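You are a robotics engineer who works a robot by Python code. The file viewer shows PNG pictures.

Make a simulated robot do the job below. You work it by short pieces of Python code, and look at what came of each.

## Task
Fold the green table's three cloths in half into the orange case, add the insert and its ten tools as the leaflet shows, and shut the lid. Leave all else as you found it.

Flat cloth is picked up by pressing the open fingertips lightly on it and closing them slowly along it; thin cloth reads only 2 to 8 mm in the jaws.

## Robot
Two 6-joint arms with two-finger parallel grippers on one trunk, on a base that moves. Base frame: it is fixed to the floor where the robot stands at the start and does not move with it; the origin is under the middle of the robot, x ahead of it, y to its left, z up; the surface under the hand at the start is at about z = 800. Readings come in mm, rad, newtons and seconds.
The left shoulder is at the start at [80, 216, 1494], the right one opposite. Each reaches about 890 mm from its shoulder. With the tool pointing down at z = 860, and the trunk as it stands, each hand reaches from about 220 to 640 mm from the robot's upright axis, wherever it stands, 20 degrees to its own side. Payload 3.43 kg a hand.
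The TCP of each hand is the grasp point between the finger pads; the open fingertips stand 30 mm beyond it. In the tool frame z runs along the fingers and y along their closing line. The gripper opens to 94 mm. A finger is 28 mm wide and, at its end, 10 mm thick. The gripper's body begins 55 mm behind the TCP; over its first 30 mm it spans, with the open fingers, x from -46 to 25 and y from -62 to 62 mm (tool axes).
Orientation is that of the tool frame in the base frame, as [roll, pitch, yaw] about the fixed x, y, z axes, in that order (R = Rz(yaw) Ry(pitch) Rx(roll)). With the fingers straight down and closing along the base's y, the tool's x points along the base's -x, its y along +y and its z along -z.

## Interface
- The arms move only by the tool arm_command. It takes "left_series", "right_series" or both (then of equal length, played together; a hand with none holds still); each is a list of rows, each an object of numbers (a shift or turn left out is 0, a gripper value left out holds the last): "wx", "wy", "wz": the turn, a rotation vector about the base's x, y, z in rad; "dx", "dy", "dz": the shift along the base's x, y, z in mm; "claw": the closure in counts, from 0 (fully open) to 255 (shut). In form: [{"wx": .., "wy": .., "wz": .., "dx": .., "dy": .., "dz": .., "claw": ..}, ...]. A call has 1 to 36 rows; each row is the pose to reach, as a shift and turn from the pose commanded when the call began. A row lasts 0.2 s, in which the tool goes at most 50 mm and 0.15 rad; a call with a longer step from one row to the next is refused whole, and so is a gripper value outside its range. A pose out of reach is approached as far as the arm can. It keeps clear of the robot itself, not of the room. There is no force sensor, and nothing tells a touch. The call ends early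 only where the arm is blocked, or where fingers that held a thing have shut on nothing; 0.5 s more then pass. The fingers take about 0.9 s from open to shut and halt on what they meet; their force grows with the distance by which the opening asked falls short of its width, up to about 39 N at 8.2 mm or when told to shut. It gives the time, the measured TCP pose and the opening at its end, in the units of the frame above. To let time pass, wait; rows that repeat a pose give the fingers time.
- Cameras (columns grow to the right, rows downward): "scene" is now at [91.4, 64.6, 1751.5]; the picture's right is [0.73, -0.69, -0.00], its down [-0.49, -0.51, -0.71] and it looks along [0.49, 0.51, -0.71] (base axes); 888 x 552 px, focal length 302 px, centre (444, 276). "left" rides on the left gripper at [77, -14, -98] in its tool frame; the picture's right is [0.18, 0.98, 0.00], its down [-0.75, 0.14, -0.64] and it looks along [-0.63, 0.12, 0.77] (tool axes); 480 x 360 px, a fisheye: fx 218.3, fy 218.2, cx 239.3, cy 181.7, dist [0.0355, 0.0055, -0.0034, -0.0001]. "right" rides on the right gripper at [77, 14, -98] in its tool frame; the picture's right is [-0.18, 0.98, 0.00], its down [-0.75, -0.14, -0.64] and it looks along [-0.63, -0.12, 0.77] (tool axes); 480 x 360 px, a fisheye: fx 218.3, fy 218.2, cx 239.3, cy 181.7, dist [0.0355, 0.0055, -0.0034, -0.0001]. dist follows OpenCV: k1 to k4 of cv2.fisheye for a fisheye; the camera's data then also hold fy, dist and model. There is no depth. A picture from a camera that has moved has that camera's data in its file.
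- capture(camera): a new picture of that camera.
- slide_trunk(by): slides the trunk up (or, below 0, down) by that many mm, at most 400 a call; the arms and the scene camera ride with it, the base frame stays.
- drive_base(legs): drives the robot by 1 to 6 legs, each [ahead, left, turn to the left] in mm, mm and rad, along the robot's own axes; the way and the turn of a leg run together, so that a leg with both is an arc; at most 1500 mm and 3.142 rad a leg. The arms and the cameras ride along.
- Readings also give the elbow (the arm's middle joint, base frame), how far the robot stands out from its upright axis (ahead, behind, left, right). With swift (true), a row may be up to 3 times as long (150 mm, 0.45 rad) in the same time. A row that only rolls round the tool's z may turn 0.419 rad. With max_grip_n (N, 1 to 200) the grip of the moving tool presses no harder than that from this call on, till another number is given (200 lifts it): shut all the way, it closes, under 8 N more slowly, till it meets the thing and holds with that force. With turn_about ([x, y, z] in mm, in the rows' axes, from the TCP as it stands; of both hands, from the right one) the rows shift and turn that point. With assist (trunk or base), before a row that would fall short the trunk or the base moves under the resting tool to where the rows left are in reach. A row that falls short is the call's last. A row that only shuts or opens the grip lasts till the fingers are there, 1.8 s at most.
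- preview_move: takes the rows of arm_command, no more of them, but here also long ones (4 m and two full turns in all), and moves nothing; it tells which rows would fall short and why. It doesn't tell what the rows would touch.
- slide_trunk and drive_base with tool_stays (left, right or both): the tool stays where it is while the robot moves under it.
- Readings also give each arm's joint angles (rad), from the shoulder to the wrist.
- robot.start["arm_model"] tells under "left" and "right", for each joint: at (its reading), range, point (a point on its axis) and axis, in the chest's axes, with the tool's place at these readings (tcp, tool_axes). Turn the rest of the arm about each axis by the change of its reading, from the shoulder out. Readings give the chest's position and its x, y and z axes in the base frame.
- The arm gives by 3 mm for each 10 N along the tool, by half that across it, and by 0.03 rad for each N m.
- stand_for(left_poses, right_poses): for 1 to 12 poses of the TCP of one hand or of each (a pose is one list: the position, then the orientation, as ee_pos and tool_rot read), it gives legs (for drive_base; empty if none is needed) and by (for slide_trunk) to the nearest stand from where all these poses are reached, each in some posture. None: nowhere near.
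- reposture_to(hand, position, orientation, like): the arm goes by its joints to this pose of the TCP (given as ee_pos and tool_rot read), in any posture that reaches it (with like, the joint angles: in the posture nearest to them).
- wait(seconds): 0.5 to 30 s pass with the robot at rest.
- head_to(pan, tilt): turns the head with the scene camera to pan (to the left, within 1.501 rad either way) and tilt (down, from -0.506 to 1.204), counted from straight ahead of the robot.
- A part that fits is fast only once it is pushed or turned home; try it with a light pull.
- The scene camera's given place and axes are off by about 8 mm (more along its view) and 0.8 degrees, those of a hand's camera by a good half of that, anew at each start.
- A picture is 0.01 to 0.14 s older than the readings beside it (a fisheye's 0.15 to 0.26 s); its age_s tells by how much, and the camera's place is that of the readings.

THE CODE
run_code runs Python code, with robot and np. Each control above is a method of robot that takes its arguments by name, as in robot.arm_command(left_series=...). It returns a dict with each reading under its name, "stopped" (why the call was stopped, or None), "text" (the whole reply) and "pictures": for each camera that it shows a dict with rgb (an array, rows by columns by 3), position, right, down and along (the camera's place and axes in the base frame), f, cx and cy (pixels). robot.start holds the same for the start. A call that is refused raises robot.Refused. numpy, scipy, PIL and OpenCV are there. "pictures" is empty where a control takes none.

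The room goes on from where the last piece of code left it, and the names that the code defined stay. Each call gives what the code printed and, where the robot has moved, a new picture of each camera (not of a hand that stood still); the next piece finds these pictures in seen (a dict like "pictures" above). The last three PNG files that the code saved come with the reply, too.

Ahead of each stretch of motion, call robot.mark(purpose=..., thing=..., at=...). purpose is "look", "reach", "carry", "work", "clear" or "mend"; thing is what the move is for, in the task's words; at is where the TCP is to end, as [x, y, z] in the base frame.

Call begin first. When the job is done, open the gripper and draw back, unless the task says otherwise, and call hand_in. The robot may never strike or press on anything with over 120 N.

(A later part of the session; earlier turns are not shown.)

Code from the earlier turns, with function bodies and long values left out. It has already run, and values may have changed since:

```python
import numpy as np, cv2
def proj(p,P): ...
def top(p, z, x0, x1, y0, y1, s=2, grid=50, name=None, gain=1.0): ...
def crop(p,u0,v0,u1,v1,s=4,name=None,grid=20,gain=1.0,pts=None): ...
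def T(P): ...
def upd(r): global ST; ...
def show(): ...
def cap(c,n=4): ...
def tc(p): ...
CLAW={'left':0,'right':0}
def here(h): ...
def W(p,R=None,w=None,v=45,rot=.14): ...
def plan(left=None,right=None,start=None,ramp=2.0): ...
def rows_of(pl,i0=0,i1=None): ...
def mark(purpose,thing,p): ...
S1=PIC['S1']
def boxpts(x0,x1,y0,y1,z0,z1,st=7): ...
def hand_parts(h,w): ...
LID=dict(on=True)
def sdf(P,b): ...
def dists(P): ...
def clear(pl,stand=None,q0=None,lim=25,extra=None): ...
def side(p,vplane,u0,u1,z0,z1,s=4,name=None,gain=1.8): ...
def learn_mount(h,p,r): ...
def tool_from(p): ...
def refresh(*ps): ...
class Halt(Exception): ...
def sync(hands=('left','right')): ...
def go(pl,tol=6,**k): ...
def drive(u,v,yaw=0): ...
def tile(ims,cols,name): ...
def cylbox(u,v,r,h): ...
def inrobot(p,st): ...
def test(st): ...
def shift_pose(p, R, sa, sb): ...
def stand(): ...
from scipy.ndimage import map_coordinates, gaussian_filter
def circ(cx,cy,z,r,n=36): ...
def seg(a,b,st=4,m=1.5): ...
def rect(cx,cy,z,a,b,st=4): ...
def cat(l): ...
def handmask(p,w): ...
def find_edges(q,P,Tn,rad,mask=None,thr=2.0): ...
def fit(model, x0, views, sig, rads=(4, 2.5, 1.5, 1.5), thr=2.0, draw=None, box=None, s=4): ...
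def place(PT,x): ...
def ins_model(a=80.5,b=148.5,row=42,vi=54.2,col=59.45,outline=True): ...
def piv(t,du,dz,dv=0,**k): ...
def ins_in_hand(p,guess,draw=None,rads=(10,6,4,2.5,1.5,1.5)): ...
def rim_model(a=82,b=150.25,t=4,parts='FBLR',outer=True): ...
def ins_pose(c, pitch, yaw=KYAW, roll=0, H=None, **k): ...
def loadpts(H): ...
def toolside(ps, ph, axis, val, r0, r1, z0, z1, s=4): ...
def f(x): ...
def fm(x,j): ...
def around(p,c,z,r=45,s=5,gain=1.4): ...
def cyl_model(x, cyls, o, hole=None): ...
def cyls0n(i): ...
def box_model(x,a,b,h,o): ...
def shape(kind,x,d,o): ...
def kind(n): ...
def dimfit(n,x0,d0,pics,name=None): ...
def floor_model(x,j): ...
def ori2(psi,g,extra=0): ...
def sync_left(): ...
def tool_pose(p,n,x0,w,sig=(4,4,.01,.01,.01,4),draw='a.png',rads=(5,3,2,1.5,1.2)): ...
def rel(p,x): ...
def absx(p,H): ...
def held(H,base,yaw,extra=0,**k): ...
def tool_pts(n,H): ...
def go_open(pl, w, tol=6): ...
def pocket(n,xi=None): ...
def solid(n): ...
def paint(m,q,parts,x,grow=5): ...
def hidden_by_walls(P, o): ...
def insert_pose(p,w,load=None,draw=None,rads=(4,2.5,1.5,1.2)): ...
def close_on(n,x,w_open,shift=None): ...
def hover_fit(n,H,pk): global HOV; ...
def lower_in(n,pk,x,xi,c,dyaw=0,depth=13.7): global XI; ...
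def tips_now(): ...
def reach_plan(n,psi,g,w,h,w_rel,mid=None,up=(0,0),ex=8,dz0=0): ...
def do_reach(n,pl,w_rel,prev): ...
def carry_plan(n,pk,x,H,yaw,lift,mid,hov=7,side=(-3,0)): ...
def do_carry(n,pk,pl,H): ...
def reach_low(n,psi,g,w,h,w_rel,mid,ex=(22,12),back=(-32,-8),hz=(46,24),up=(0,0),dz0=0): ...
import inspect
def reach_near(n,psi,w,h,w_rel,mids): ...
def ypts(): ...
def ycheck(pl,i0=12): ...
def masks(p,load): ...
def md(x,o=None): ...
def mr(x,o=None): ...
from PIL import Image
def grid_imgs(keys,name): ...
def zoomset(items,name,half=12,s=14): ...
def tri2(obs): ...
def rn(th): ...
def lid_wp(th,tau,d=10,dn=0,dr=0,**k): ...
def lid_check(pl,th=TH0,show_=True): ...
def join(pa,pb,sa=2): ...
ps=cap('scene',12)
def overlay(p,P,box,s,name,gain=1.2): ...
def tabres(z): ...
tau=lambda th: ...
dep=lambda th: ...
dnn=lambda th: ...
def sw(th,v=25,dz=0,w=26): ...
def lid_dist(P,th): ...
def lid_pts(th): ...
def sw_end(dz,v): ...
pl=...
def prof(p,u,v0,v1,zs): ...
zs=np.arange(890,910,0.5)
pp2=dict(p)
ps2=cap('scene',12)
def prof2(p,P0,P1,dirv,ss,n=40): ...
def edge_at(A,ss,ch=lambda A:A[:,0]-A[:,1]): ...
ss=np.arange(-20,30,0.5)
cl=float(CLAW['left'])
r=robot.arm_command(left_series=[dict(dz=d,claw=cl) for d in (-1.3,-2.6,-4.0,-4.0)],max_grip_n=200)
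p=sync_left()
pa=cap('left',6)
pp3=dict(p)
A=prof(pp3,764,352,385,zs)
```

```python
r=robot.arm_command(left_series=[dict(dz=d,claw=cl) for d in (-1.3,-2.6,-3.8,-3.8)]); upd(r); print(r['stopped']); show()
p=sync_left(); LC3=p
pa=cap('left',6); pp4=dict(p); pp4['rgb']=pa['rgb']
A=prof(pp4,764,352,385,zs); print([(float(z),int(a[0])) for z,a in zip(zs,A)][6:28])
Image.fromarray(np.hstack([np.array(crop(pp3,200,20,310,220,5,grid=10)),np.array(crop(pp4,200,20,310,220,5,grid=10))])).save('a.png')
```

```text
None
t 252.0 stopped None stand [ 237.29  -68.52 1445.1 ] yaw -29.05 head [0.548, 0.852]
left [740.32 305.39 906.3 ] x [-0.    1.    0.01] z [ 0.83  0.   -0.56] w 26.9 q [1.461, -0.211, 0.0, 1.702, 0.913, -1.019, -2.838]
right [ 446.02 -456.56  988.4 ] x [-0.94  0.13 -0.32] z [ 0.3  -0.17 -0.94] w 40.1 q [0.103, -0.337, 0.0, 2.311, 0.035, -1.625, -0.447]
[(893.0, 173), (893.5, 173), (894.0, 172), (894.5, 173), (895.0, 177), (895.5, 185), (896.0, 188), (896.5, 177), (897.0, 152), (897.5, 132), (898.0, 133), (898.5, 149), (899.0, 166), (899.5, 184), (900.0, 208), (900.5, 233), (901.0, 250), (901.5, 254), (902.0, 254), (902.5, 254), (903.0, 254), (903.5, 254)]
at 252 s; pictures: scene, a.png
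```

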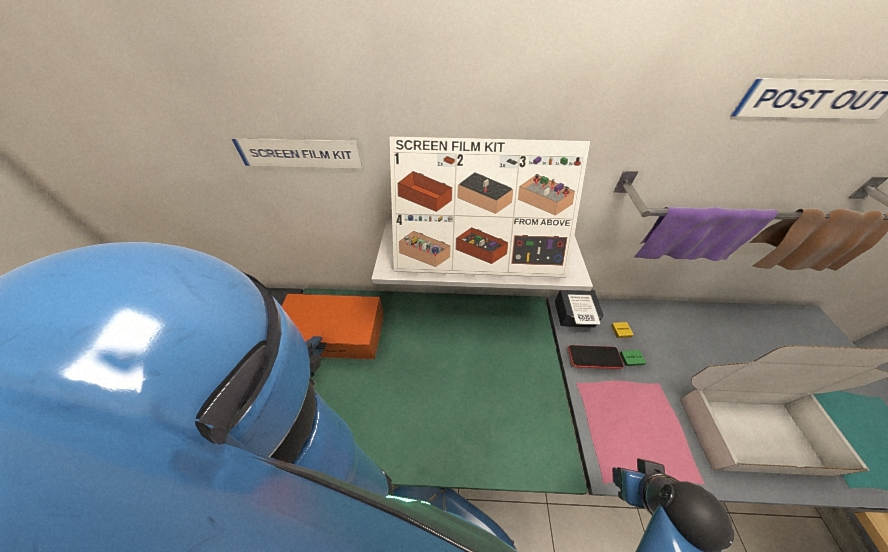

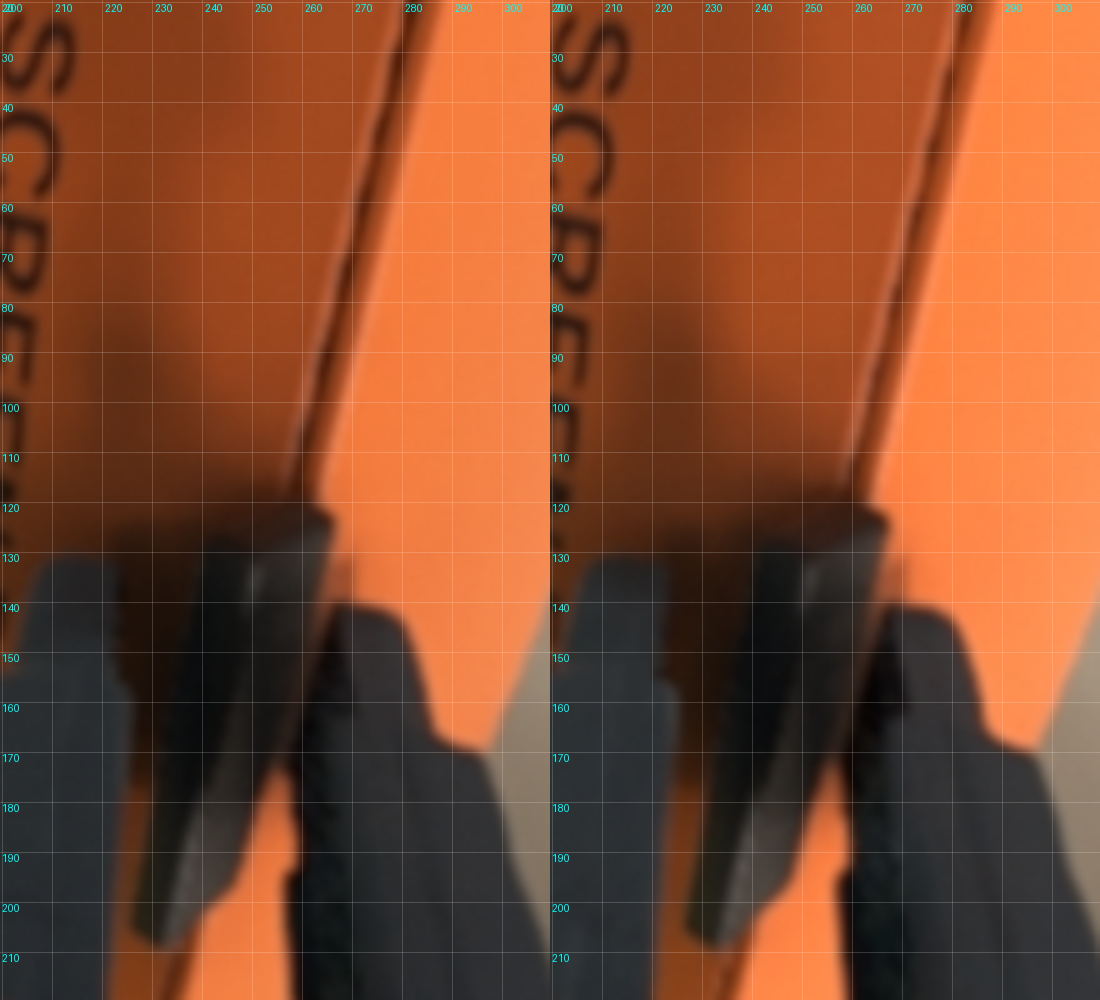

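```python
cmd=pl['left']['p'][-1]-[0,0,7.8]; print(cmd,here('left'))
R55=ori2(-90,0,55); zt=T(R55[:,2]); c0_=np.array([cmd[0],cmd[1],909.3])
ws=[W(c0_,R55,w=27,v=6),W(c0_-32*zt,ori2(-90,0,53),w=30,v=20),W(np.array([690,308,955.]),ori2(-90,0,44),w=70,v=30),W(np.array([668,312,985.]),ori2(-90,0,33),w=94,v=22)]
plw=plan(left=ws,start={'left':(cmd,R55)},ramp=2.0); LID['on']=False; clear(plw,lim=15)
lid_check(plw,th=0)
rows=rows_of(plw)['left_series']; print(rows[0],rows[-1])
r=robot.preview_move(left_series=rows); print(r['text']); print(CLAW)
```

```text
[741.01 304.4  899.3 ] [741.64 304.83 906.57]
left rows 9 ik err 0.0 at 8 qmin [ 1.45 -0.26  1.69  0.48 -1.59 -2.83] qmax [ 1.54 -0.21  2.13  0.9  -1.01 -2.49]
   near: {('finger', 'front'): (2.0, 0)}
0 [741. 304. 901.] 26 {'finger': -2.4, 'body': 56.9, 'cam': 101.9, 'wrist': 101.1}
1 [741. 304. 905.] 27 {'finger': -1.8, 'body': 59.5, 'cam': 103.6, 'wrist': 103.5}
2 [737. 304. 915.] 28 {'finger': 6.2, 'body': 67.8, 'cam': 110.3, 'wrist': 111.8}
3 [720. 304. 924.] 29 {'finger': 12.0, 'body': 87.6, 'cam': 128.7, 'wrist': 131.5}
4 [706. 305. 937.] 44 {'finger': 29.2, 'body': 106.4, 'cam': 146.6, 'wrist': 150.4}
5 [693. 307. 951.] 64 {'finger': 48.3, 'body': 124.8, 'cam': 164.9, 'wrist': 168.8}
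6 [681. 310. 967.] 80 {'finger': 66.3, 'body': 144.8, 'cam': 185.3, 'wrist': 189.1}
7 [671. 311. 980.] 90 {'finger': 79.3, 'body': 159.9, 'cam': 201.2, 'wrist': 204.6}
8 [668. 312. 985.] 94 {'finger': 83.5, 'body': 164.7, 'cam': 206.4, 'wrist': 209.7}
{'dx': 0.0, 'dy': 0.0, 'dz': 1.4948779127613536, 'wx': 0.0, 'wy': 0.0, 'wz': 0.0, 'claw': 184} {'dx': -71.41881405767444, 'dy': -16.96968424526217, 'dz': 85.69635345473422, 'wx': -0.12696330094692876, 'wy': 0.3623743249589113, 'wz': 6.981704364295095e-17, 'claw': 0}
left hand would fall short: row 5, 6, 7, 8, 9 (row 5: the arm would meet the robot's body; short by 20.0 mm and 0.07 rad; another posture of the arm reaches the last pose; with assist the robot looks for a place from which the rows are in reach)
{'left': 184, 'right': 146}
at 252 s; pictures: scene
```

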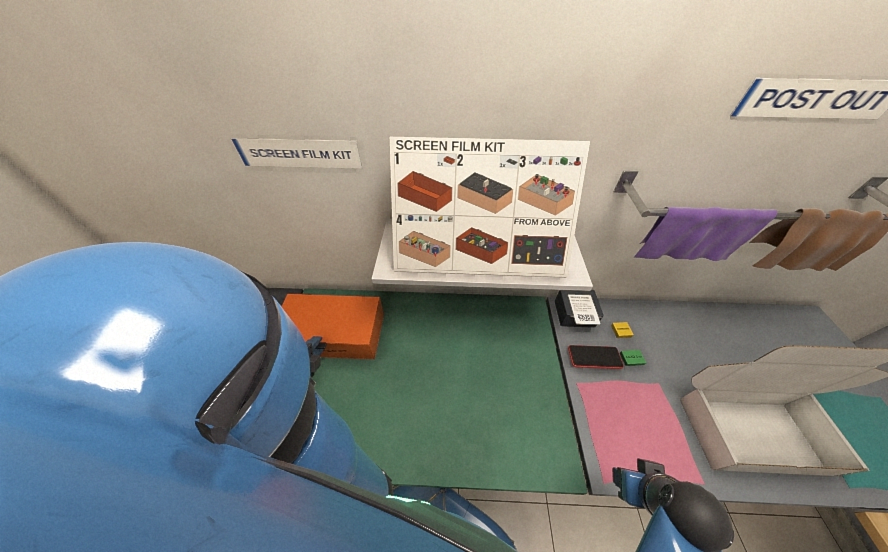

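```python
ws=[W(c0_,R55,w=27,v=6),W(c0_-27*zt+[0,3,0],ori2(-90,0,49),w=30,v=20),W(np.array([704,325,950.]),ori2(-90,0,36),w=64,v=30),W(np.array([690,350,990.]),ori2(-90,0,24),w=94,v=22)]
plw=plan(left=ws,start={'left':(cmd,R55)},ramp=2.0); clear(plw,lim=15)
lid_check(plw,th=0)
rows=rows_of(plw)['left_series']
r=robot.preview_move(left_series=rows); print(r['text'])
if 'every row' in r['text']:
    mark('clear','lid of the orange case',plw['left']['p'][-1])
    N=len(rows); rr=[dict(claw=float(146 if i<N-5 else round(146*(N-1-i)/5))) for i in range(N)]
    r=robot.arm_command(left_series=rows,right_series=rr); upd(r); print(r['stopped']); CLAW['left']=0; CLAW['right']=0; show()
    p=sync_left(); LE=p
    pa=cap('left',6); pp5=dict(p); pp5['rgb']=pa['rgb']
    A=prof(pp5,764,352,420,zs); print([(float(z),int(a[0])) for z,a in zip(zs,A)])
    Image.fromarray(pp5['rgb']).resize((1440,1080),Image.LANCZOS).save('a.png')
```

```text
left rows 9 ik err 0.0 at 8 qmin [ 1.45 -0.23  1.69  0.34 -1.72 -2.83] qmax [ 1.48 -0.03  2.02  0.9  -1.01 -2.42]
   near: {('finger', 'front'): (2.0, 0)}
0 [741. 304. 901.] 26 {'finger': -2.4, 'body': 56.9, 'cam': 101.9, 'wrist': 101.1}
1 [741. 304. 905.] 27 {'finger': -1.8, 'body': 59.5, 'cam': 103.6, 'wrist': 103.5}
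2 [737. 305. 914.] 28 {'finger': 5.2, 'body': 67.9, 'cam': 110.7, 'wrist': 111.9}
3 [720. 307. 924.] 30 {'finger': 10.6, 'body': 87.4, 'cam': 129.8, 'wrist': 131.4}
4 [710. 316. 938.] 49 {'finger': 27.1, 'body': 104.1, 'cam': 148.7, 'wrist': 148.2}
5 [702. 328. 954.] 68 {'finger': 43.7, 'body': 120.6, 'cam': 166.5, 'wrist': 164.8}
6 [695. 339. 972.] 82 {'finger': 60.4, 'body': 138.1, 'cam': 183.4, 'wrist': 182.5}
7 [691. 347. 985.] 91 {'finger': 72.7, 'body': 151.2, 'cam': 196.2, 'wrist': 196.1}
8 [690. 350. 990.] 94 {'finger': 76.7, 'body': 155.6, 'cam': 200.4, 'wrist': 200.6}
every row is in reach
None
t 254.8 stopped None stand [ 238.86  -67.05 1445.  ] yaw -29.04 head [0.548, 0.852]
left [688.96 350.83 990.1 ] x [-0.  1. -0.] z [ 0.4  -0.   -0.92] w 93.8 q [1.454, -0.03, 0.0, 2.023, 0.339, -1.733, -2.419]
right [ 447.89 -454.57  988.4 ] x [-0.94  0.13 -0.32] z [ 0.3  -0.17 -0.94] w 93.5 q [0.098, -0.337, 0.0, 2.309, 0.033, -1.625, -0.44]
[(890.0, 166), (890.5, 166), (891.0, 166), (891.5, 166), (892.0, 166), (892.5, 167), (893.0, 168), (893.5, 169), (894.0, 171), (894.5, 172), (895.0, 173), (895.5, 174), (896.0, 175), (896.5, 176), (897.0, 177), (897.5, 178), (898.0, 181), (898.5, 186), (899.0, 192), (899.5, 199), (900.0, 207), (900.5, 215), (901.0, 222), (901.5, 229), (902.0, 233), (902.5, 236), (903.0, 238), (903.5, 239), (904.0, 239), (904.5, 239), (905.0, 239), (905.5, 240), (906.0, 240), (906.5, 240), (907.0, 240), (907.5, 240), (908.0, 241), (908.5, 241), (909.0, 241), (909.5, 241)]
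at 255 s; pictures: scene, right, left, a.png
```

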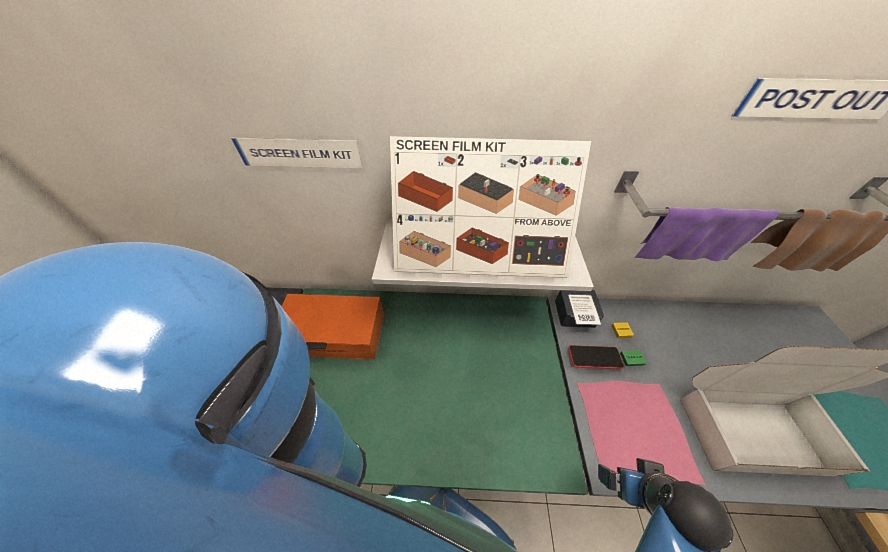

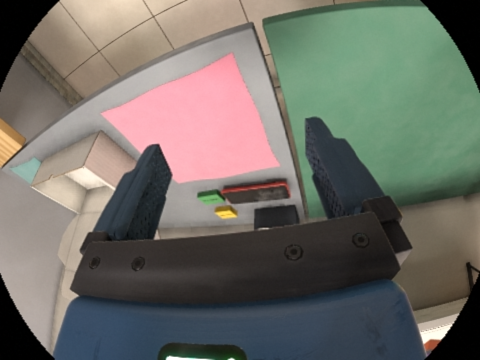

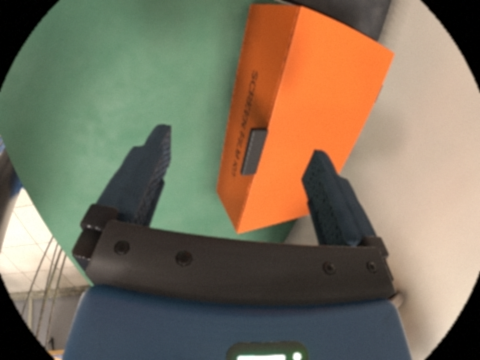

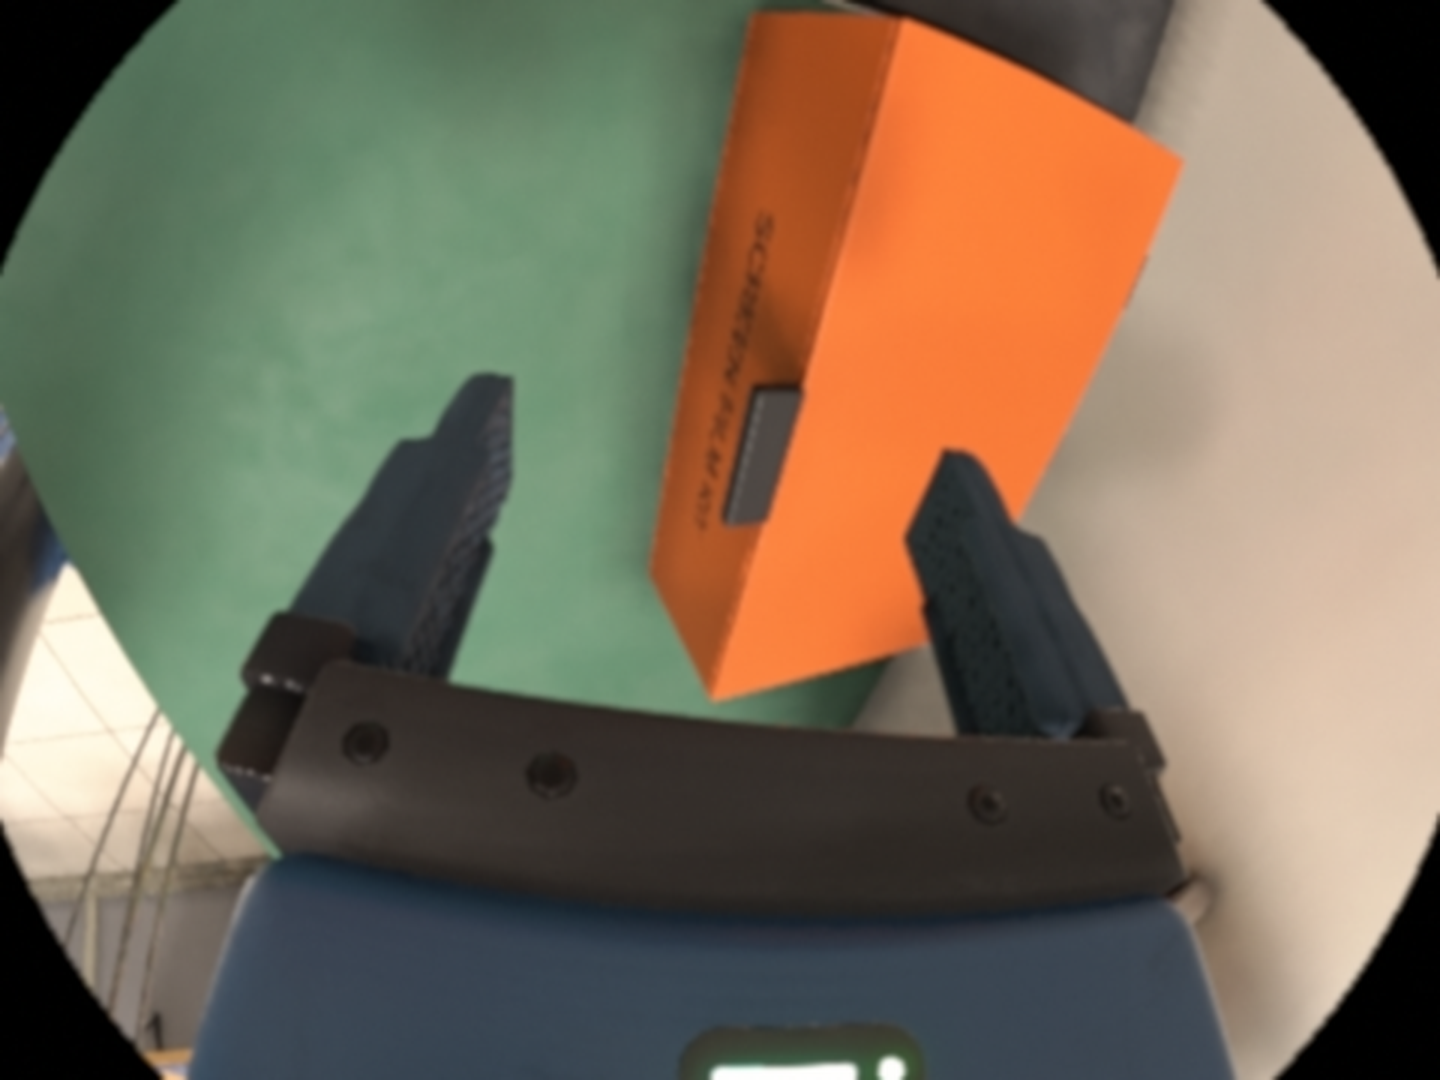

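```python
psf=cap('scene',6)
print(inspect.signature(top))
a=top(tc(S1),800,400,1050,-1100,520); b=top(tc(psf),800,400,1050,-1100,520)
a=np.array(a); b=np.array(b); print(a.shape)
im=Image.fromarray(np.vstack([a,b]) if a.shape[1]>a.shape[0] else np.hstack([a,b])); im.thumbnail((1500,1500)); im.save('a.png')
```

```text
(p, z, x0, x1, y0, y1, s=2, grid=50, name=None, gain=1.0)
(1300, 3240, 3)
at 255 s; pictures: a.png
```

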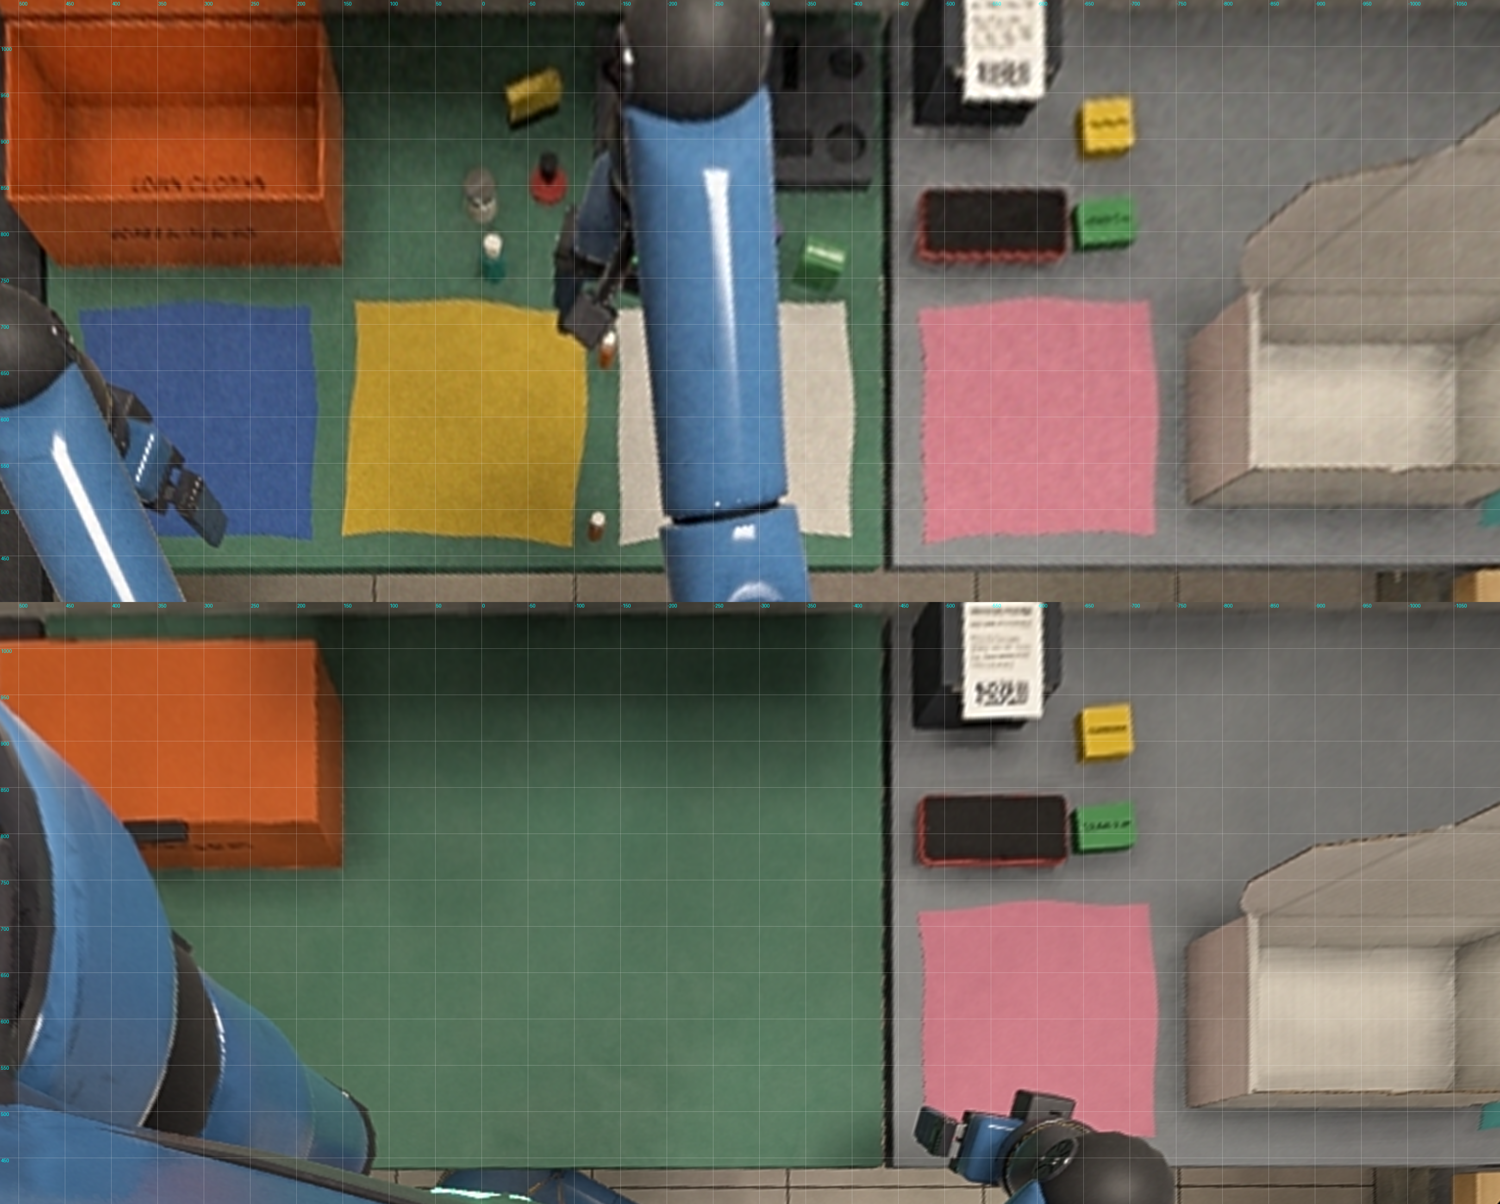

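Request:
hand_in()

```text
Handed in.
```

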